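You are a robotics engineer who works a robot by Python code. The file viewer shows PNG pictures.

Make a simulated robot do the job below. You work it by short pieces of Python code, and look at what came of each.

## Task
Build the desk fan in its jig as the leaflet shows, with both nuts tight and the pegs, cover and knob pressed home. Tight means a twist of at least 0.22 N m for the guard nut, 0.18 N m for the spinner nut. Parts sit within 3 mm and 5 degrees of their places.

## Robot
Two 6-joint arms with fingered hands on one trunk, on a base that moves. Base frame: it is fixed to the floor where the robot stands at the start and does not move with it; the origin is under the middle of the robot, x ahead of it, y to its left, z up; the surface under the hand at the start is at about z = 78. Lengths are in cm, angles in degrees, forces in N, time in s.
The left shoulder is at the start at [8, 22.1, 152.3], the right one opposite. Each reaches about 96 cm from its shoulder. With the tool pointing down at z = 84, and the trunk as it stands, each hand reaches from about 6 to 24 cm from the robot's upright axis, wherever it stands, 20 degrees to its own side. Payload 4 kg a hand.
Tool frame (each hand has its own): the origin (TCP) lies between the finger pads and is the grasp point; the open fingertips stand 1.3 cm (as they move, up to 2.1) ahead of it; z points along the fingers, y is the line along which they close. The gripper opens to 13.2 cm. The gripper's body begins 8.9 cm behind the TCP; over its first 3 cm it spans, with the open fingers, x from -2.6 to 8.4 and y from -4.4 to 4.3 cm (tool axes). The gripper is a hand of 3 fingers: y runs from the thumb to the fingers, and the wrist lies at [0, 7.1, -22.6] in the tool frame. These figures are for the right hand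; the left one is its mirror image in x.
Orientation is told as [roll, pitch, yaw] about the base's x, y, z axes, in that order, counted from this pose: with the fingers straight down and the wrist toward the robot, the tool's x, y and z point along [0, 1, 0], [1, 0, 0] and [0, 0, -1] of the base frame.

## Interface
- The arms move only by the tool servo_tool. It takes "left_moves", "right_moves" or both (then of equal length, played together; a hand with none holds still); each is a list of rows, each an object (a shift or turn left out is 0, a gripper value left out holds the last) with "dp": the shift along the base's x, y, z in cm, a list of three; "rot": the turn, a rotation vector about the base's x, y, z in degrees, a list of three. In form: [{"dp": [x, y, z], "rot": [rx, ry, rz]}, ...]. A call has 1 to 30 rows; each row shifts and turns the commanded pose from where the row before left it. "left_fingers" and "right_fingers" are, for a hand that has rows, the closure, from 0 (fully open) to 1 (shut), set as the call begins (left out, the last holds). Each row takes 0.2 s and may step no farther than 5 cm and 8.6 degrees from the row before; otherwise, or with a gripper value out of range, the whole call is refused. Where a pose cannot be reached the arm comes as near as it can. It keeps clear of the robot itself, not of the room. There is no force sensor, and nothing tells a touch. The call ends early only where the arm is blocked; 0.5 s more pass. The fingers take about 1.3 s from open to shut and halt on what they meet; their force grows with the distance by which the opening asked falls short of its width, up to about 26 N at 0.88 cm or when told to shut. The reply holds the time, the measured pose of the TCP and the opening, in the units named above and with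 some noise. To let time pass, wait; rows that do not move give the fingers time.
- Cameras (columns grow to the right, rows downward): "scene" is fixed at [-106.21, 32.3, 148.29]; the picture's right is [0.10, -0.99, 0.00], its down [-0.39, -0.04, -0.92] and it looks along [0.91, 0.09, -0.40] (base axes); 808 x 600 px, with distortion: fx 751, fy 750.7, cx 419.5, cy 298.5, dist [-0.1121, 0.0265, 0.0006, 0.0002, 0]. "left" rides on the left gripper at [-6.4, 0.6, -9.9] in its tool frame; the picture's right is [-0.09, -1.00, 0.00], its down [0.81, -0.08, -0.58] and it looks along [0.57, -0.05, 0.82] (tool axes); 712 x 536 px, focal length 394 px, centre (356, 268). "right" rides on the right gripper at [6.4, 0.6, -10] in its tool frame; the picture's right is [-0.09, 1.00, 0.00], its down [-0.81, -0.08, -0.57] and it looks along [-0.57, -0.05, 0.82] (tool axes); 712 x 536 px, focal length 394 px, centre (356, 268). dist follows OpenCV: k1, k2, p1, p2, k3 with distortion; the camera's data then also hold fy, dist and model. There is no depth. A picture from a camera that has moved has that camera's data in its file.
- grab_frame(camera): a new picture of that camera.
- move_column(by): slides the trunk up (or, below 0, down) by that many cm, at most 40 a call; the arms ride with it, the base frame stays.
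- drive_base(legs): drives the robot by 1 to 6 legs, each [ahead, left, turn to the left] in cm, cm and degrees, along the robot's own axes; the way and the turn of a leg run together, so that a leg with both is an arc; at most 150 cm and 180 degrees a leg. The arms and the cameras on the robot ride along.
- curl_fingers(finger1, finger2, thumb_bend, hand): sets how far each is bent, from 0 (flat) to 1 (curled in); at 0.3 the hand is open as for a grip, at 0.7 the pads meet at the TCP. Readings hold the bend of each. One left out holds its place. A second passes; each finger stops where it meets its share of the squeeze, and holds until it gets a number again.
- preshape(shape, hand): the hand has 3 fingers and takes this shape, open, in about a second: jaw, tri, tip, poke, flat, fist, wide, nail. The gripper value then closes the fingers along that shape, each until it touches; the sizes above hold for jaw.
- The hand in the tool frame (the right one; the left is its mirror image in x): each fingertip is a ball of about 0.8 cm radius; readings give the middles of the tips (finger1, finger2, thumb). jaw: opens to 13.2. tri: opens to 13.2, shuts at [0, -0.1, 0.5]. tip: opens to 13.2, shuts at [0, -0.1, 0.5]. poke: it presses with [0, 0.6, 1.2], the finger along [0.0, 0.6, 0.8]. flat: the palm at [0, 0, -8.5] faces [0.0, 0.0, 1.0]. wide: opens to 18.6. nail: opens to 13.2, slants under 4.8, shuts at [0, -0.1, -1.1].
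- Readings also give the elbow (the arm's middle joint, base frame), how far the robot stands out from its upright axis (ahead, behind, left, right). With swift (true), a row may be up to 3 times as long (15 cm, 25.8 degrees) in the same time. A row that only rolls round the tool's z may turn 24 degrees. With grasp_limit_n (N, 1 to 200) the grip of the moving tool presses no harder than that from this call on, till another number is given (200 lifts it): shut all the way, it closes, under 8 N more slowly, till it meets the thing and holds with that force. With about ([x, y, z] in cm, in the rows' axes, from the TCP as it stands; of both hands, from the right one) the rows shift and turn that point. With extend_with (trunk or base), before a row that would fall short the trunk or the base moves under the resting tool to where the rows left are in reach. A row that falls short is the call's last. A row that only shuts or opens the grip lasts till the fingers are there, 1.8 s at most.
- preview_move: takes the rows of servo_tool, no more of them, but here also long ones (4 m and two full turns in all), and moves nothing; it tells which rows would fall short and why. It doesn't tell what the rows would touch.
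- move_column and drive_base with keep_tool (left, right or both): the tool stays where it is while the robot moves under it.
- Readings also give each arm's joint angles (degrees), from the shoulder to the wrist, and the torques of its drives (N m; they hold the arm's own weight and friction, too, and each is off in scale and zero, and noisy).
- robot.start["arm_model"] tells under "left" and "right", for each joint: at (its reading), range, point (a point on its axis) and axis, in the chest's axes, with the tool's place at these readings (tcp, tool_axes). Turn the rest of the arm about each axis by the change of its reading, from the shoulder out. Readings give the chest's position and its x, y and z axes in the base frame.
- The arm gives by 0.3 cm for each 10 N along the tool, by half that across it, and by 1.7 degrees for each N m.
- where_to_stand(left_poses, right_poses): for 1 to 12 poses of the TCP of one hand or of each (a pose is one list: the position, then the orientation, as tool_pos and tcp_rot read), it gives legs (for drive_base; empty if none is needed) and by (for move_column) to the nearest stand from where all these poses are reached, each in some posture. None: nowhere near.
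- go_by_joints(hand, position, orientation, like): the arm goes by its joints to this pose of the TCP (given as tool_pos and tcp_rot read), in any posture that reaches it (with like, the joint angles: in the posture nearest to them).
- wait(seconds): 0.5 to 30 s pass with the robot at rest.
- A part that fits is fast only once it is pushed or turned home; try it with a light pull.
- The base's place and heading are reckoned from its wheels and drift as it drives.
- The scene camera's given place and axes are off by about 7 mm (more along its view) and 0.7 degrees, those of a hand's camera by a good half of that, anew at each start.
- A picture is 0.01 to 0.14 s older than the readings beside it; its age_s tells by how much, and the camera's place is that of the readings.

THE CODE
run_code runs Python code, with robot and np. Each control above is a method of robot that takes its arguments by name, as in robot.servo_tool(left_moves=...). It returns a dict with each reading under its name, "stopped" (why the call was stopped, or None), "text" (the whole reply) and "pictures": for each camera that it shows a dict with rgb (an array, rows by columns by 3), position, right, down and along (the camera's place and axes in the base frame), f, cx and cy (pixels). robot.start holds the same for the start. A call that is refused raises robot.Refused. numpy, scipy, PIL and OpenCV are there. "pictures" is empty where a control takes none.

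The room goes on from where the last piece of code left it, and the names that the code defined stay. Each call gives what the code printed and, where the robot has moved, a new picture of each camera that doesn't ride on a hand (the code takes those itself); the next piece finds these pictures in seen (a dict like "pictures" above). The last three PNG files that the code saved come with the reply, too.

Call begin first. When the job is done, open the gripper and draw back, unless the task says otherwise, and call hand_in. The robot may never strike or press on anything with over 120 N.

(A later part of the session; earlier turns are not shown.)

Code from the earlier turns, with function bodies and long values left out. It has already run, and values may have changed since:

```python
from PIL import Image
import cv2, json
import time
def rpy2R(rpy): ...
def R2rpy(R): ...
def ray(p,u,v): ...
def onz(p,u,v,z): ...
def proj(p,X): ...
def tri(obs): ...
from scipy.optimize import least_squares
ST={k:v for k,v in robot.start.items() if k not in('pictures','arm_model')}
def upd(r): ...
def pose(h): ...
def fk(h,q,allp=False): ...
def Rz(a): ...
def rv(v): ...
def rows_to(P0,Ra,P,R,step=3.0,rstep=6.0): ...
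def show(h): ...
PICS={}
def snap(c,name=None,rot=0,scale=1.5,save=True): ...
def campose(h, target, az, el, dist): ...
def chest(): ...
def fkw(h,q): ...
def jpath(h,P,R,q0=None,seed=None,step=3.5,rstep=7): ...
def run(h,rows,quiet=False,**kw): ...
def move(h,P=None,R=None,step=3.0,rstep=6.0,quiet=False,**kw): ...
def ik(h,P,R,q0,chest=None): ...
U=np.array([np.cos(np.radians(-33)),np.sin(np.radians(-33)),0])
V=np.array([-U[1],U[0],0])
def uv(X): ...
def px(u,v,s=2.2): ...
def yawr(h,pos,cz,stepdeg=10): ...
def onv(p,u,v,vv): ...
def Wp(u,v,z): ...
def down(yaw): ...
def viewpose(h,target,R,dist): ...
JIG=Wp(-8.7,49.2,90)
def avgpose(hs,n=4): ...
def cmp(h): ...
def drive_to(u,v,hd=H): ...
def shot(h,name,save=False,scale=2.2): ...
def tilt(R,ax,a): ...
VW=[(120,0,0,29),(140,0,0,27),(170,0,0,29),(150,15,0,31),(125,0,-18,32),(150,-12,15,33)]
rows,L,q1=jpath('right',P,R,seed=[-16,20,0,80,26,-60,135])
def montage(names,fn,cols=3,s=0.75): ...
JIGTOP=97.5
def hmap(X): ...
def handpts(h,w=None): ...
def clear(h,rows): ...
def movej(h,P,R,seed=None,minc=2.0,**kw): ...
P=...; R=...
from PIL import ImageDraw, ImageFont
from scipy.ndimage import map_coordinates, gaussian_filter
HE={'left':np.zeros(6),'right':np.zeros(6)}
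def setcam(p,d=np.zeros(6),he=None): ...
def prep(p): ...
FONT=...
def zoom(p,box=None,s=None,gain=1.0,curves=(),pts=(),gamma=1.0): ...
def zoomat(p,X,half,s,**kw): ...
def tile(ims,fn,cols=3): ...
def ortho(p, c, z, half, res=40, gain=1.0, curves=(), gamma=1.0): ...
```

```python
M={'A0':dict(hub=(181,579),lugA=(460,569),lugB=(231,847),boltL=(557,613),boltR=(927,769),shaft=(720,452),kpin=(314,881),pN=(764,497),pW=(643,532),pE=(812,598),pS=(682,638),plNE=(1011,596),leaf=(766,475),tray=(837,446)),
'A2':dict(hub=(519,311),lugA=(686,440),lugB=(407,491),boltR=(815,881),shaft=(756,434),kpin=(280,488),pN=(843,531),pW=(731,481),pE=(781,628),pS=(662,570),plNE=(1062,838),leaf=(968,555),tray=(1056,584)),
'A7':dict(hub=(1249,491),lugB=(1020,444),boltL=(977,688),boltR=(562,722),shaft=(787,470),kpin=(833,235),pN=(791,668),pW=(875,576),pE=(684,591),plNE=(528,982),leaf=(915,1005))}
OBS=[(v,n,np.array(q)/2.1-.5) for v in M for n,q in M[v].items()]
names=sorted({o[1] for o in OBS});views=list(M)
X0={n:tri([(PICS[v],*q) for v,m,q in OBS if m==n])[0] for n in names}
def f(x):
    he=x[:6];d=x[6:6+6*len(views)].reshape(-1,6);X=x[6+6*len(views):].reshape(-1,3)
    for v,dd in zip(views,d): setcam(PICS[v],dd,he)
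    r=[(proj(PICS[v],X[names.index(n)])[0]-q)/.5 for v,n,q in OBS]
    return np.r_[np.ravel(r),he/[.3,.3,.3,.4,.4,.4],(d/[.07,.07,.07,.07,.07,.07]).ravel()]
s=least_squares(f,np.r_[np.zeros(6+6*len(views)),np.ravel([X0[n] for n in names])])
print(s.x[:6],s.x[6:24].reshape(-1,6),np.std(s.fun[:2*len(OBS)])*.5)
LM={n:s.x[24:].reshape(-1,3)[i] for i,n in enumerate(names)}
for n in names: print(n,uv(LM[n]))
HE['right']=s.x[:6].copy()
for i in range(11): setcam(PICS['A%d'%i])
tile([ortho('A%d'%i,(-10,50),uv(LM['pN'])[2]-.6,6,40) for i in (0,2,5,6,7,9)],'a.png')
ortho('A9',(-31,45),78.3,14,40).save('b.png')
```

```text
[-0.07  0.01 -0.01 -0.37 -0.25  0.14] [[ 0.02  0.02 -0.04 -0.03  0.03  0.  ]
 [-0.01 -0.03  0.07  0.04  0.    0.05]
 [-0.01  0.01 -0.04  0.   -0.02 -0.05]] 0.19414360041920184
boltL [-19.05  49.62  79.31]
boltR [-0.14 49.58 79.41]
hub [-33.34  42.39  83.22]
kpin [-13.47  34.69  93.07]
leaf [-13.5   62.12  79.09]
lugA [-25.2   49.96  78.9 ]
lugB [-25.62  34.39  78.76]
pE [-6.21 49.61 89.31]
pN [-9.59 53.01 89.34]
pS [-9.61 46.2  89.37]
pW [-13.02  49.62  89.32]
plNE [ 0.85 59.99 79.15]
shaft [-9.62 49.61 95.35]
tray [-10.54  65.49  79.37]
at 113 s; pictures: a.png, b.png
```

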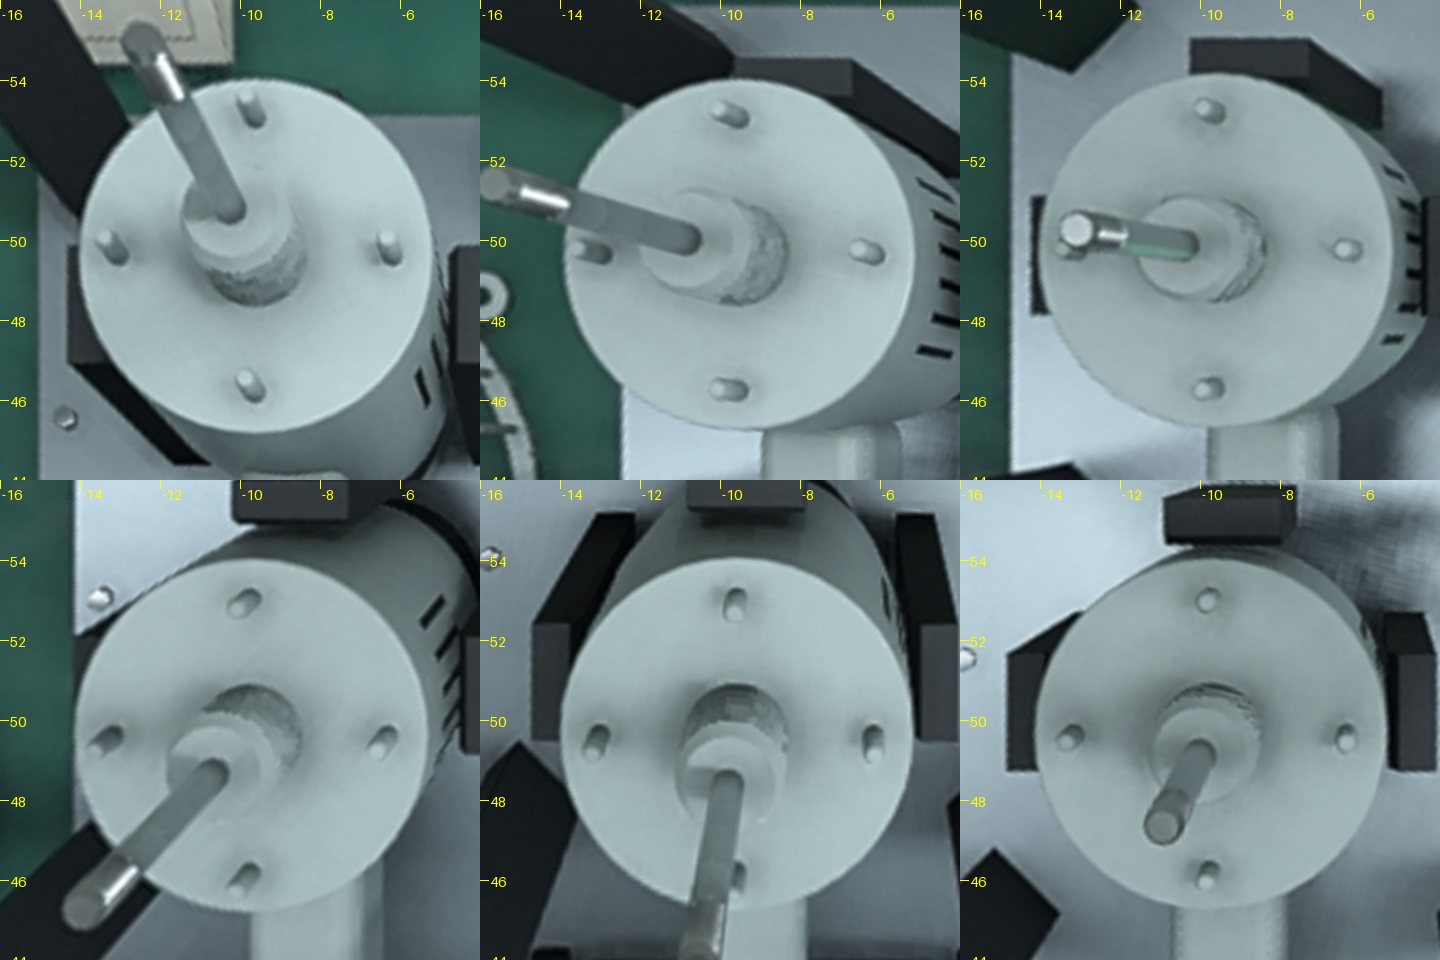

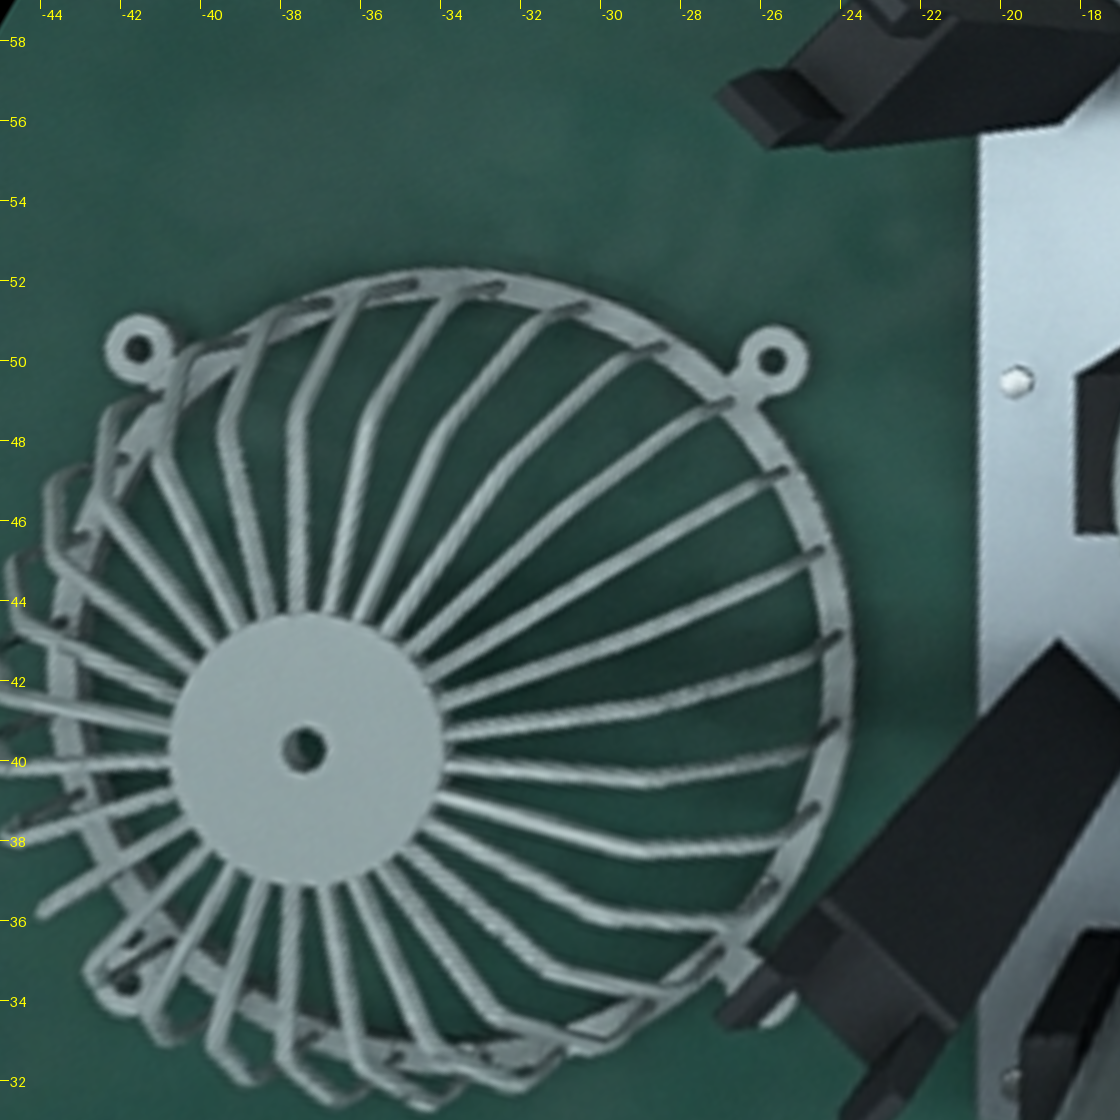

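```python
def circ(c,r,n=48,a0=0,a1=360,R=None):
    # c in bench coords (u,v,z); angles from +u toward +v
    a=np.radians(np.linspace(a0,a1,n,endpoint=(a1-a0)<360))
    L=np.stack([np.cos(a),np.sin(a),0*a],1)*r
    if R is not None: L=L@R.T
    L=L+np.array(c,float)
    return L@BW
BW=np.array([U,V,[0,0,1.]])   # bench -> world: X=b@BW
def seg(a,b,n=24): return np.linspace(np.array(a,float),np.array(b,float),n)@BW
def smooth(p):
    if 'sm' not in p: p['sm']=np.stack([gaussian_filter(p['rgb'][...,k].astype(np.float32),.6) for k in range(3)],-1)
    return p['sm']
def findedges(p,C,w,thr=6.,pol=None):
    q=proj(p,C);t=np.gradient(q,axis=0);t/=np.linalg.norm(t,axis=1,keepdims=True)+1e-9;n=np.stack([t[:,1],-t[:,0]],1)
    s=np.arange(-w-1,w+1.01,.25);im=smooth(p);prof=0
    for k in(-1,0,1):
        P=q[:,None]+n[:,None]*s[None,:,None]+t[:,None]*k*.8
        prof=prof+cv2.remap(im,P[...,0].astype(np.float32),P[...,1].astype(np.float32),cv2.INTER_CUBIC)/3
    g=prof[:,4:]-prof[:,:-4];ss=s[2:-2]
    m=np.linalg.norm(g,axis=2) if pol is None else np.maximum(g@np.array(pol,float),0)
    pk=(m[:,1:-1]>=m[:,:-2])&(m[:,1:-1]>m[:,2:])
    sc=np.where(pk,m[:,1:-1]*np.exp(-.5*(ss[1:-1]/(w*.9))**2),0);i=sc.argmax(1)+1;I=np.arange(len(q))
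    a,b,c=m[I,i-1],m[I,i],m[I,i+1];off=ss[i]+.25*.5*(a-c)/np.minimum(a-2*b+c,-1e-6)
    h,wd=im.shape[:2]
    front=(C-p['position'])@p['along']>2
    ok=(sc.max(1)>0)&(b>thr)&(q[:,0]>4)&(q[:,0]<wd-5)&(q[:,1]>4)&(q[:,1]<h-5)&front
    if 'mask' in p:
        ok&=p['mask'][np.clip(q[:,1].astype(int),0,h-1),np.clip(q[:,0].astype(int),0,wd-1)]
    return ok,q+n*off[:,None],n,np.minimum(b/30,1)
def edgefit(model,x0,views,ws=(4,2.5,1.5),prior=None,freecam=False,freehe=None,sig=(.07,.07),thr=6.,verbose=True,eff=1.0):
    # model(x,p)->list of curves or (curve,polarity)
    views=[PICS[v] if isinstance(v,str) else v for v in views];x0=np.array(x0,float);nx=len(x0);nv=len(views)
    z=np.r_[x0,np.ravel([p.get('d',np.zeros(6)) for p in views]) if freecam else [],np.ravel([HE[h] for h in freehe]) if freehe else []]
    def setall(z):
        if freecam:
            for i,p in enumerate(views):
                if p.get('fixed'): continue
                he=None
                if freehe and p['h'] in freehe: k=freehe.index(p['h']);he=z[nx+6*nv+6*k:][:6]
                setcam(p,z[nx+6*i:nx+6*i+6],he)
    sp=lambda c:c if isinstance(c,tuple) else (c,None)
    for w in ws:
        setall(z)
        E=[[findedges(p,sp(c)[0],w,thr,sp(c)[1]) for c in model(z[:nx],p)] for p in views]
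        EE=[[np.concatenate([e[k] for e in Ev]) for k in range(4)] for Ev in E]
        sc=max(.3,w/4)
        def raw(z):
            setall(z);r=[]
            for p,(ok,m,n,wt) in zip(views,EE):
                C=np.concatenate([sp(c)[0] for c in model(z[:nx],p)])[ok]
                r.append(((proj(p,C)-m[ok])*n[ok]).sum(1) if len(C) else np.zeros(0))
            return r
        WT=np.concatenate([e[3][e[0]] for e in EE])
        def f(z):
            r=np.concatenate(raw(z))/sc;r=np.sign(r)*np.sqrt(np.log1p(r*r))*WT*eff
            ex=[r]
            if prior is not None: ex.append(np.atleast_1d(prior(z[:nx])))
            if freecam: ex.append((z[nx:nx+6*nv].reshape(-1,6)/np.repeat(sig,3)).ravel())
            if freehe: ex.append((z[nx+6*nv:].reshape(-1,6)/[.3,.3,.3,.4,.4,.4]).ravel())
            return np.concatenate(ex)
        s=least_squares(f,z,diff_step=None,x_scale=.1,max_nfev=15);z=s.x
    rr=raw(z)
    if freecam:
        for i,p in enumerate(views): p['d']=z[nx+6*i:nx+6*i+6].copy()
    if freehe:
        for k,h in enumerate(freehe): HE[h]=z[nx+6*nv+6*k:][:6].copy()
    global SD
    SD=np.sqrt(np.diag(np.linalg.pinv(s.jac.T@s.jac)))
    if verbose: print('n',[len(r) for r in rr],'med',np.array([np.median(abs(r)) if len(r) else -1 for r in rr]))
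    return z[:nx]
for v in ('A0','A6'): pass
tile([ortho('A9',(15.5,36),81,11,30),ortho('A6',(15.5,36),81,11,30),ortho('A0',(0,72),80.5,11,30),ortho('A5',(0,72),80.5,11,30)],'a.png',2)
tile([ortho('A5',(-9.6,45),79.1,17,22),ortho('A9',(-9.6,45),79.1,17,22)],'b.png',2)
```

```text
at 113 s; pictures: a.png, b.png
```

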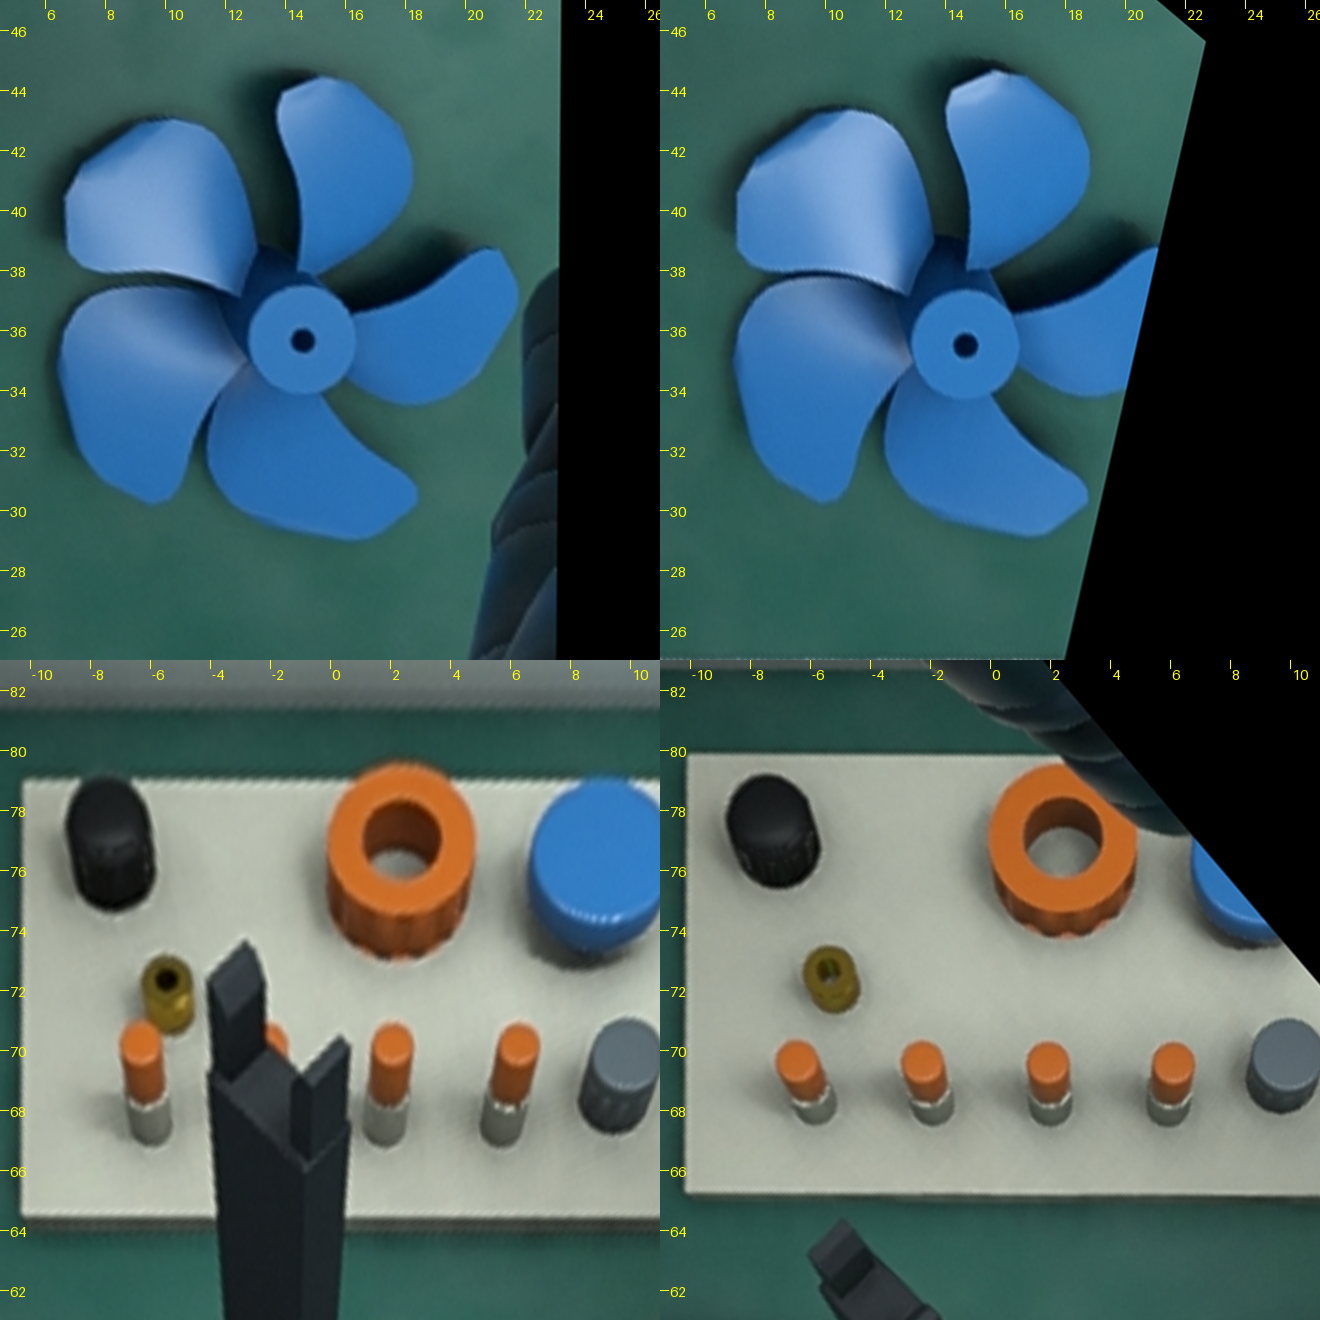

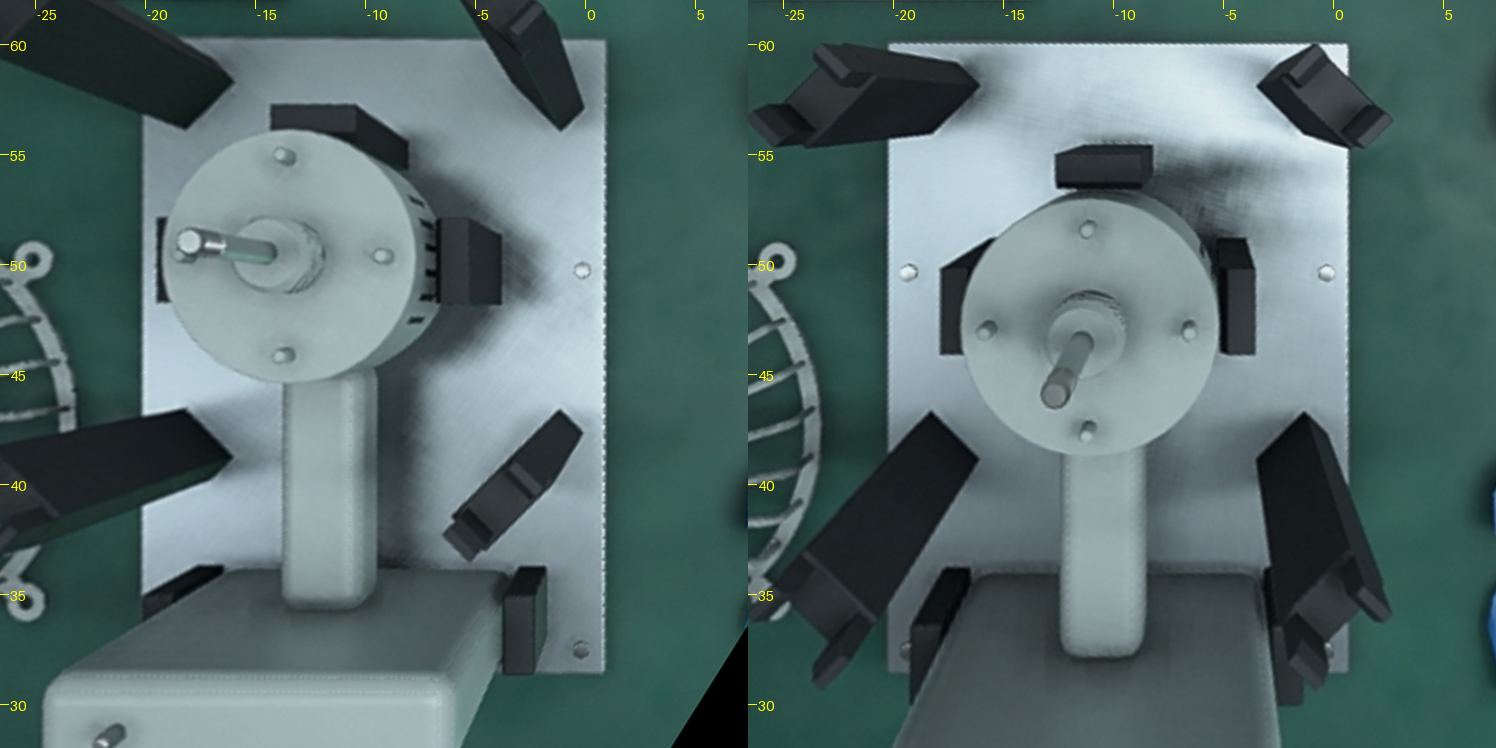

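```python
NM=['motor','hub','hubhole','lugA','lugB','lugC','bladehub','bladehole','nutin','nutout','boltL','boltR']
x0=np.array([[-9.61,49.61,88.7,4.4],[-33.34,42.39,83.22,3.0],[-33.34,42.39,83.22,.48],[-25.25,49.96,78.85,.87],[-25.65,34.39,78.8,.87],[-40.95,50.3,78.8,.87],[14.55,35.75,80.9,1.78],[14.55,35.75,80.9,.42],[2.4,77.05,80.5,1.32],[2.4,77.05,80.5,2.42],[-19.05,49.62,79.35,.4],[-.14,49.58,79.35,.4]])
def mod(x,p):
    x=x.reshape(-1,4);return [circ(c[:3],c[3],int(np.clip(c0[3]*24,16,90))) for c,c0 in zip(x,x0)]
def pri(x):
    x=x.reshape(-1,4);return np.r_[(x[1,:3]-x[2,:3])/.01,(x[6,:3]-x[7,:3])/.01,(x[8,:3]-x[9,:3])/.01,(x[3:5,2]-x[4:6,2])/.01,(x[10,2]-x[11,2])/.01,(x-x0).ravel()/.5]
AV=['A%d'%i for i in range(11)]
t0=time.time()
x=edgefit(mod,x0.ravel(),AV,ws=(3.5,2.5,1.5),prior=pri,freecam=True,freehe=['right'])
print(time.time()-t0);print(HE['right'],SD[-6:])
for n,c in zip(NM,x.reshape(-1,4)): print(n,c)
print(np.array([PICS[v]['d'] for v in AV]))
tile([zoom(v,s=1.1,curves=mod(x,None)) for v in('A1','A4','A8','A10')],'a.png',2)
```

```text
n [356, 343, 320, 339, 353, 348, 308, 316, 294, 322, 317] med [0.11 0.12 0.12 0.12 0.15 0.12 0.12 0.12 0.14 0.14 0.12]
29.229010343551636
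[ 0.02  0.07  0.13 -0.46 -0.49 -0.14] [0.04 0.05 0.16 0.03 0.06 0.08]
motor [-9.65 49.6  88.41  4.42]
hub [-33.34  42.2   82.91   3.01]
hubhole [-33.36  42.2   82.93   0.47]
lugA [-25.4   49.94  78.4    0.86]
lugB [-25.62  34.24  78.41   0.85]
lugC [-41.08  50.17  78.42   0.84]
bladehub [14.9  35.74 80.83  1.81]
bladehole [14.9  35.72 80.85  0.38]
nutin [ 2.21 76.89 80.27  1.32]
nutout [ 2.22 76.89 80.26  2.47]
boltL [-19.12  49.54  79.14   0.35]
boltR [-0.15 49.63 79.14  0.36]
[[-0.   -0.02 -0.08  0.01  0.04 -0.06]
 [ 0.02  0.04  0.03 -0.08  0.07  0.02]
 [ 0.01 -0.1   0.07  0.08  0.01 -0.01]
 [ 0.04  0.04  0.03 -0.03 -0.04 -0.02]
 [-0.02  0.09  0.08 -0.03 -0.07  0.07]
 [-0.06  0.01 -0.16 -0.02 -0.05  0.03]
 [ 0.08  0.01 -0.03  0.01 -0.05 -0.01]
 [-0.07  0.08 -0.03  0.   -0.03  0.03]
 [-0.12  0.    0.06 -0.14  0.02  0.04]
 [ 0.04 -0.06  0.1  -0.01 -0.02 -0.01]
 [ 0.1  -0.07  0.01  0.    0.02 -0.09]]
at 113 s; pictures: a.png
```

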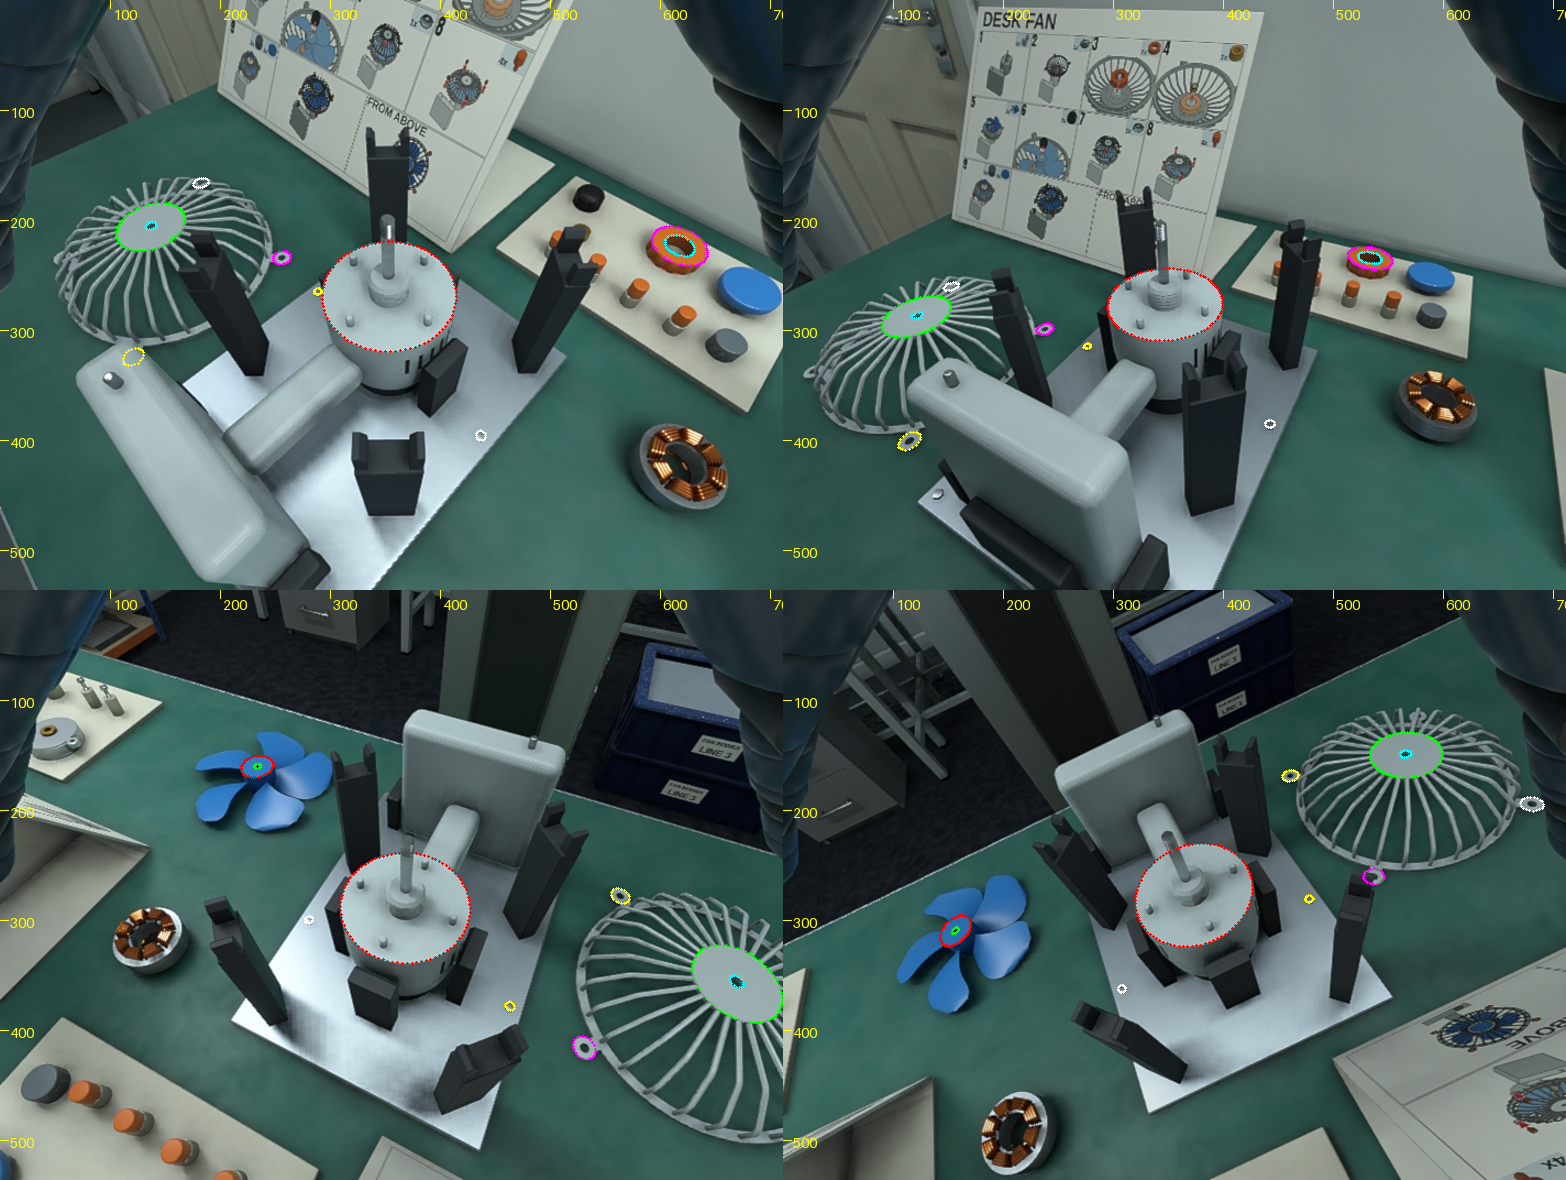

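```python
MAP0=dict(zip(NM,x.reshape(-1,4).copy()))
movej('right',Wp(5,42,112),down(250))
for f_,t_ in [(0,0),(0,.05),(0,.1),(.05,.15),(.1,.2),(.2,.25),(0,0)]:
    r=upd(robot.curl_fingers(finger1=f_,finger2=f_,thumb_bend=t_,hand='right'));print(f_,t_,r['right_opening'],r['right_bend'],r['right_fingertips'])
zoom(seen['scene'] if 0 else robot.grab_frame(camera='scene')['pictures']['scene'],(300,50,600,300)).save('a.png')
```

```text
right [26.95, 32.27, 112.24] [0.3, -0.1, -52.6] open 18.6 q [-11.6, -7.6, 0.0, 128.2, 33.5, -95.9, 131.8] t 115.3
0 0 19.36 [0.0, 0.01, 0.02] [[1.22, 10.38, -1.27], [-1.2, 10.31, -1.32], [-0.01, -10.41, -1.51]]
0 0.05 18.94 [0.0, 0.01, 0.03] [[1.22, 10.38, -1.27], [-1.2, 10.31, -1.32], [0.05, -9.94, -1.11]]
0 0.1 18.44 [0.0, 0.01, 0.11] [[1.22, 10.38, -1.27], [-1.2, 10.31, -1.32], [0.07, -9.5, -0.68]]
0.05 0.15 17.47 [0.06, 0.05, 0.17] [[1.23, 9.88, -0.84], [-1.21, 9.87, -1.03], [0.02, -8.94, -0.34]]
0.1 0.2 16.56 [0.1, 0.09, 0.22] [[1.16, 9.54, -0.64], [-1.21, 9.47, -0.63], [-0.02, -8.6, -0.03]]
0.2 0.25 15.07 [0.2, 0.2, 0.25] [[1.28, 8.48, 0.01], [-1.21, 8.55, -0.04], [-0.03, -7.98, 0.14]]
0 0 19.28 [0.0, 0.01, 0.02] [[1.2, 10.38, -1.37], [-1.26, 10.35, -1.24], [-0.06, -10.42, -1.52]]
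at 122 s; pictures: scene, a.png
```

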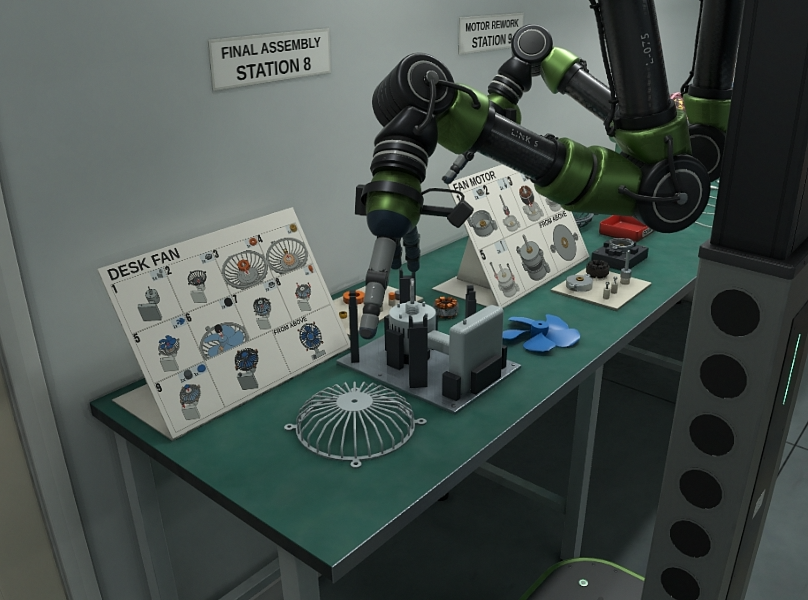

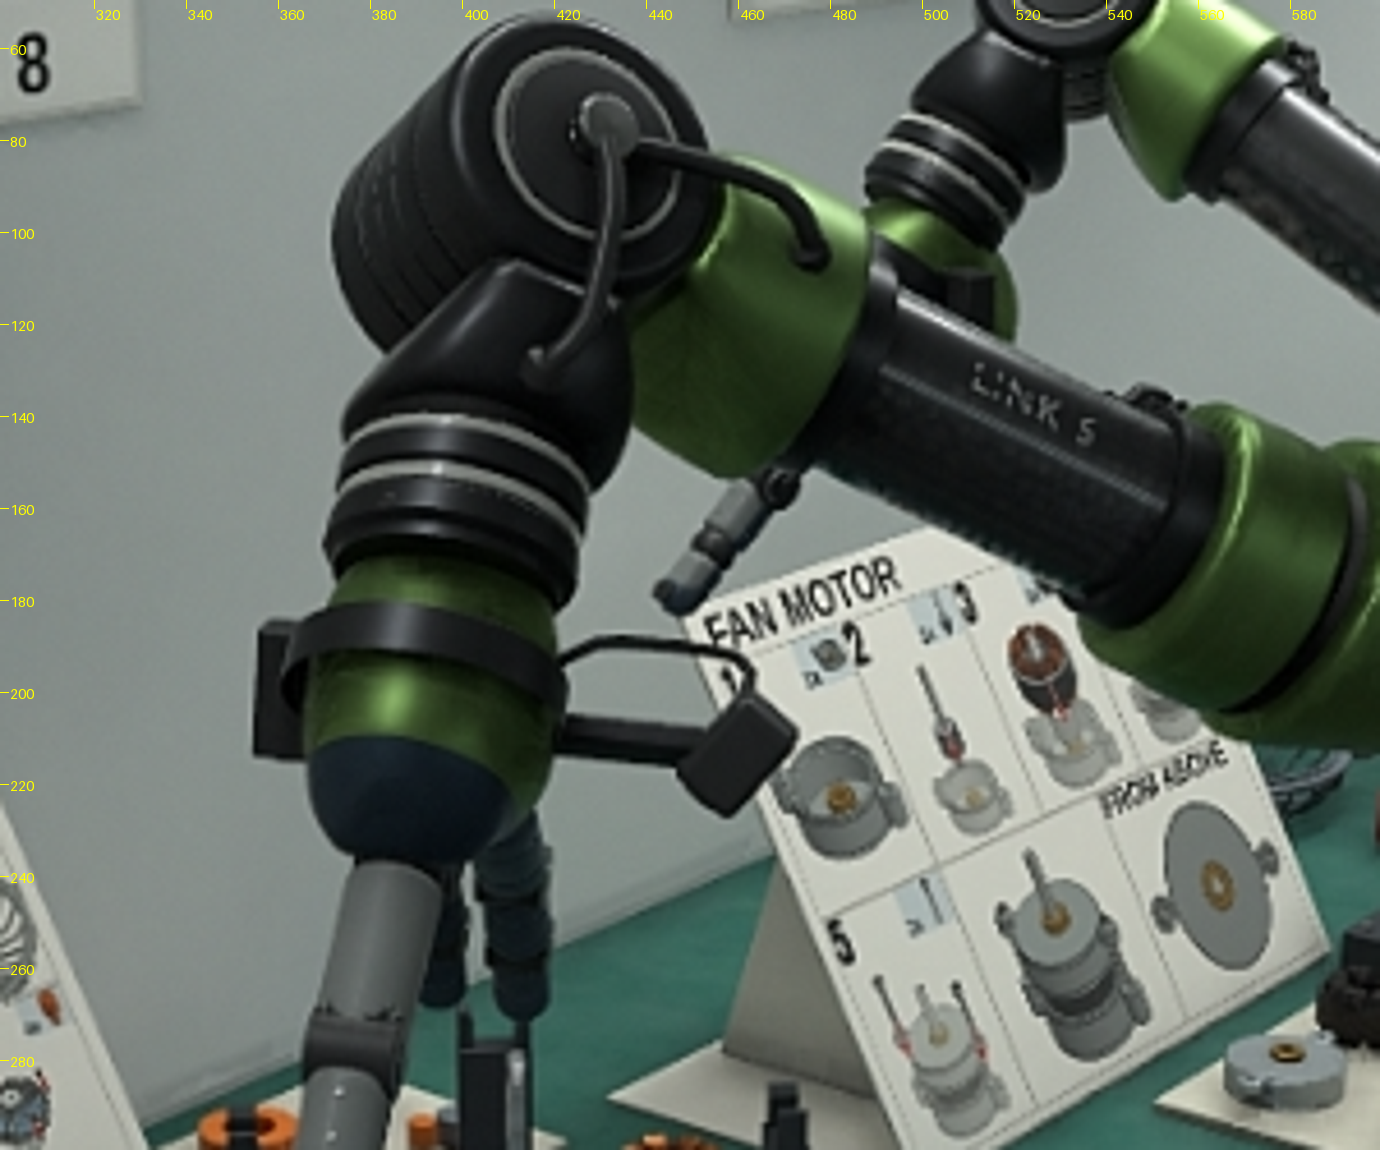

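```python
upd(robot.preshape(shape='wide',hand='right'))
drive_to(72,2)
RG=Wp(84,68.5,80)
for yaw in(230,250):
    R=down(yaw);P=viewpose('right',RG+[0,0,0],R,36);print(uv(P),ik('right',P,R,ST['right_joint angles']))
show('right');print(uv(pose('right')[0]))
R=tilt(down(240),1,25);P=Wp(86,62,112);print(ik('right',P,R,ST['right_joint angles']))
```

```text
base uv [70.97  1.48  0.  ] 56.3 None []
[94.   78.55 99.52] (array([  4.74,  54.73,   0.  ,  12.12,  43.93, -48.66,  99.97]), np.float64(2.035871402823063))
[89.96 81.36 99.52] (array([  1.84,  55.88,   0.  ,  12.12,  44.98, -57.2 ,  85.63]), np.float64(5.494416285908718))
right [90.3, -8.97, 112.22] [0.3, -0.2, -52.8] open 18.39 q [-11.5, -7.5, 0.0, 128.2, 33.5, -96.1, 131.9] t 127.0
[ 80.62  41.66 112.22]
(array([ -8.69,   7.63,   0.  , 107.03,  18.75, -72.49, 120.11]), np.float64(1.8492629744144647e-10))
at 127 s; pictures: scene
```

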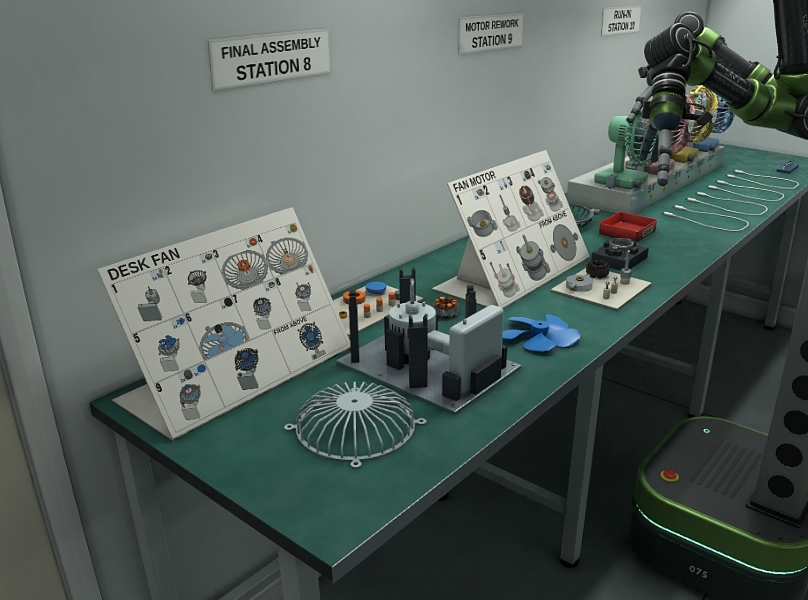

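```python
def hmap(X):
    u,v,z=X@U,X@V,X[2];h=78. if v>22 else 0
    if abs(u+9.6)<12.5 and 30<v<61: h=JIGTOP
    if -60<u<-12 and 60<v<78: h=max(h,min(106,79+(v-60)*1.8))
    if 23<u<68 and 47<v<70: h=max(h,min(106,79+(v-47)*1.8))
    if u>102 and v>50: h=118
    if v>83: h=200
    return z-h
R=down(140);P=viewpose('right',RG,R,36);print(uv(P))
rows,L,q1=jpath('right',Wp(86,48,112),R,seed=[-30,10,0,100,-30,-90,-110]);print(q1,clear('right',rows),np.array([uv(l) for l in L[::5]]))
movej('right',Wp(86,48,112),R,seed=[-30,10,0,100,-30,-90,-110])
def shot(h,name):
    upd(robot.wait(seconds=.5))
    p=snap(h,name,save=False)
    p['h']=h;p['q']=np.array(ST[h+'_joint angles']);p['chest']=chest();p['tips']=np.array(ST[h+'_fingertips']);p['fk']=fkw(h,p['q'])
    return prep(p)
movej('right',P+[0,0,2],R);shot('right','B0');zoom('B0').save('a.png')
```

```text
[94.05 58.5  99.52]
[ -19.95    0.06    0.    119.86  -33.73  -95.68 -131.53] (np.float64(30.4), array([ 82.47,  50.4 , 109.19])) [[ 80.62  41.66 112.22]
 [ 83.81  48.09 112.81]
 [ 84.45  53.53 115.24]
 [ 82.68  56.88 117.66]
 [ 79.76  57.71 118.48]
 [ 77.61  56.32 117.19]
 [ 77.94  53.48 114.55]
 [ 81.41  50.23 112.3 ]]
right [98.48, -6.62, 111.95] [-0.1, 0.0, -163.2] open 18.39 q [-19.6, -0.4, 0.0, 120.6, -33.5, -95.5, -131.6] t 136.6
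right [110.55, -1.99, 101.58] [0.3, -0.1, -163.1] open 18.39 q [-5.6, 8.8, 0.0, 91.5, -28.6, -72.1, -133.0] t 138.3
at 139 s; pictures: scene, a.png
```

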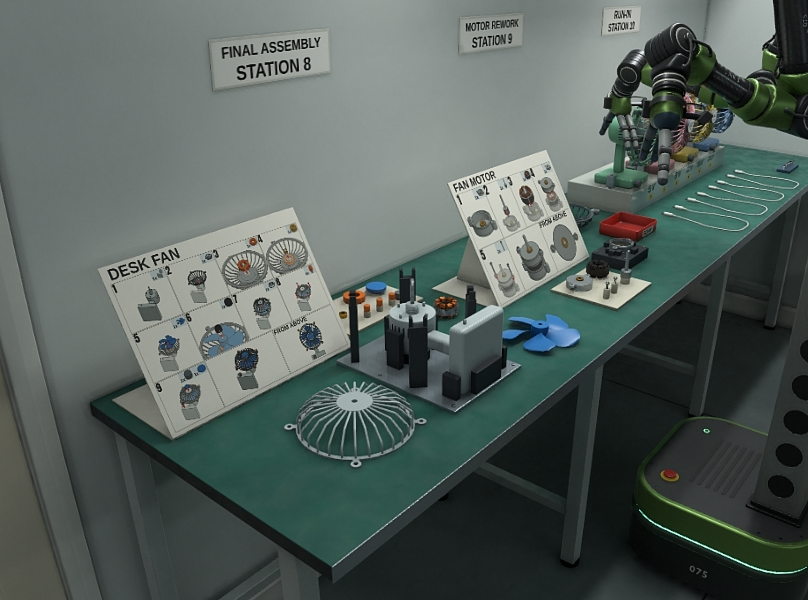

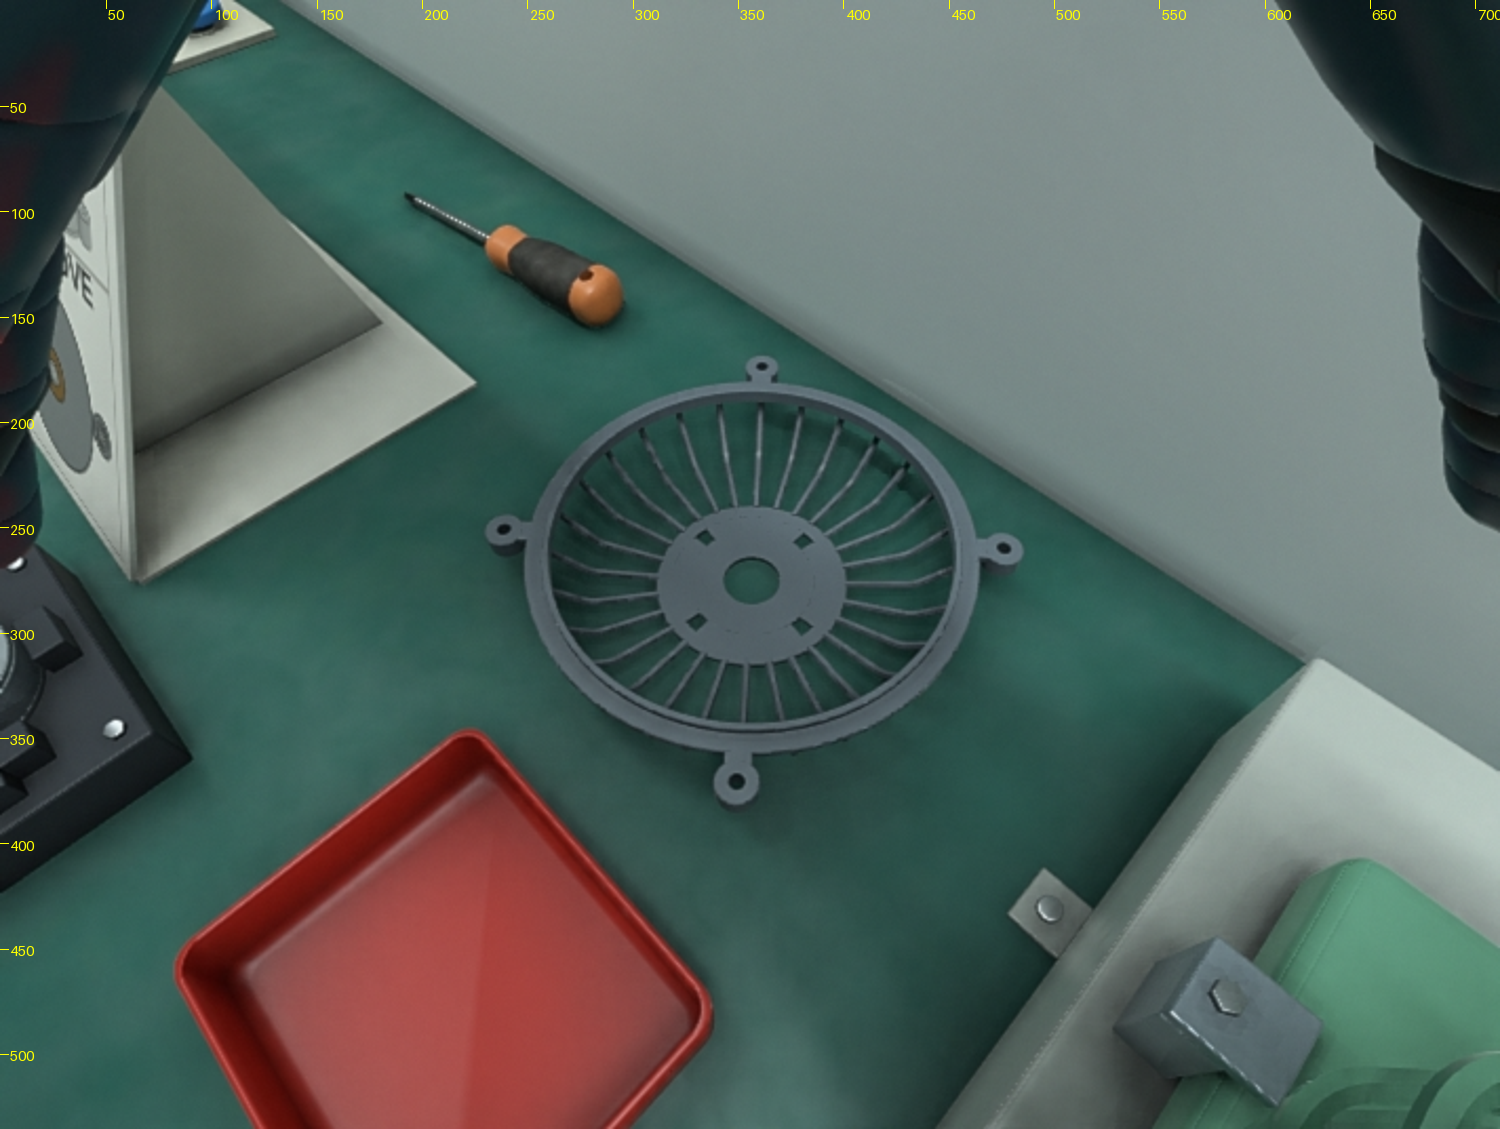

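```python
def moveq(h,q,**kw):
    P,R=fkw(h,np.array(q,float));return movej(h,P,R,seed=q,**kw)
qp=[60,10,0,125,-20,-45,-120]
P,R=fkw('left',np.array(qp,float));print(uv(P),R2rpy(R))
moveq('left',qp)
r=upd(robot.move_column(by=-14,keep_tool='right'));show('right');show('left');print(ST['chest position'])
RG=onz(PICS['B0'],752/2.107-.5,580/2.107-.5,78.4);print(uv(RG))
for i,(yaw,tx,ty,d) in enumerate([(150,0,0,27),(120,0,-20,27),(125,0,20,28)]):
    R=tilt(tilt(down(yaw),0,tx),1,ty);P=viewpose('right',RG+[0,0,2],R,d);print(uv(P),ik('right',P,R,ST['right_joint angles']))
```

```text
[ -2.17  41.23 137.92] [59.61 33.52 -8.24]
left [20.56, 35.78, 137.81] [59.2, 33.3, -8.2] open 18.39 q [60.3, 9.7, 0.0, 125.5, -19.7, -45.4, -120.2] t 142.2
right [110.55, -1.77, 101.66] [0.2, 0.1, -163.1] open 18.39 q [-5.7, 14.4, 0.0, 108.5, -27.2, -91.9, -143.5] t 145.1
left [20.43, 35.85, 123.8] [59.4, 33.2, -8.2] open 18.39 q [60.3, 9.7, 0.0, 125.5, -19.7, -45.2, -120.1] t 145.1
[60.49, -36.99, 144.39]
[82.76 69.45 78.4 ]
[90.17 64.31 92.54] (array([  -8.37,   18.11,    0.  ,   86.83,  -24.33,  -72.93, -141.8 ]), np.float64(7.195417529114032e-14))
[88.41 58.17 88.73] (array([ -11.08,    1.78,    0.  ,   99.36,  -33.1 ,  -71.7 , -100.02]), np.float64(1.887744310062407e-12))
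[84.71 65.27 95.85] (array([ -18.51,   39.41,    0.  ,   55.57,  -44.2 ,  -97.1 , -119.37]), np.float64(2.053909863180587e-14))
at 145 s; pictures: scene
```

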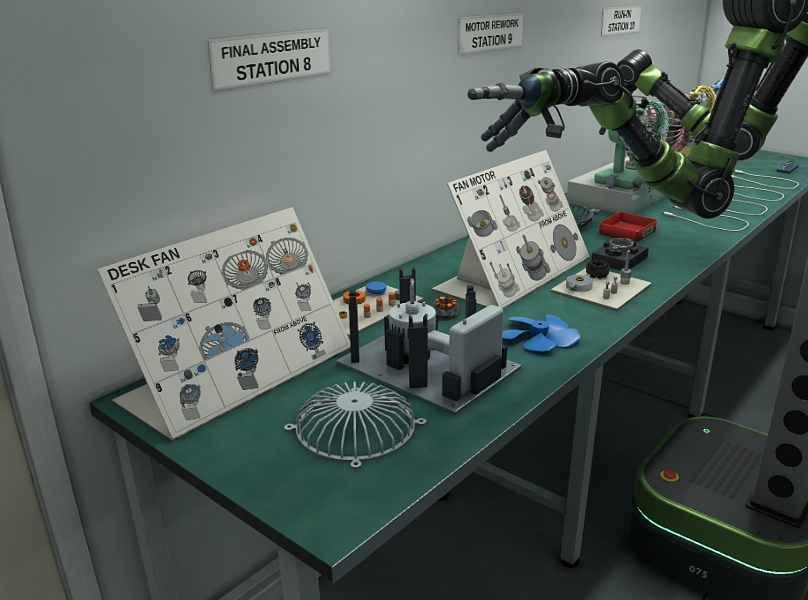

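```python
for i,(yaw,tx,ty,d) in enumerate([(150,0,0,27),(120,0,-20,28),(125,0,20,28)]):
    R=tilt(tilt(down(yaw),0,tx),1,ty);P=viewpose('right',RG+[0,0,2],R,d)
    movej('right',P,R,quiet=True);shot('right','B%d'%(i+1))
zoom('B1',(150,110,560,440),gain=1.5).save('a.png');zoom('B2',(150,130,560,420),gain=1.5).save('b.png');ortho('B3',uv(RG)[:2],82.2,12,48,gain=1.5).save('c.png')
```

```text
at 152 s; pictures: scene, a.png, b.png, c.png
```

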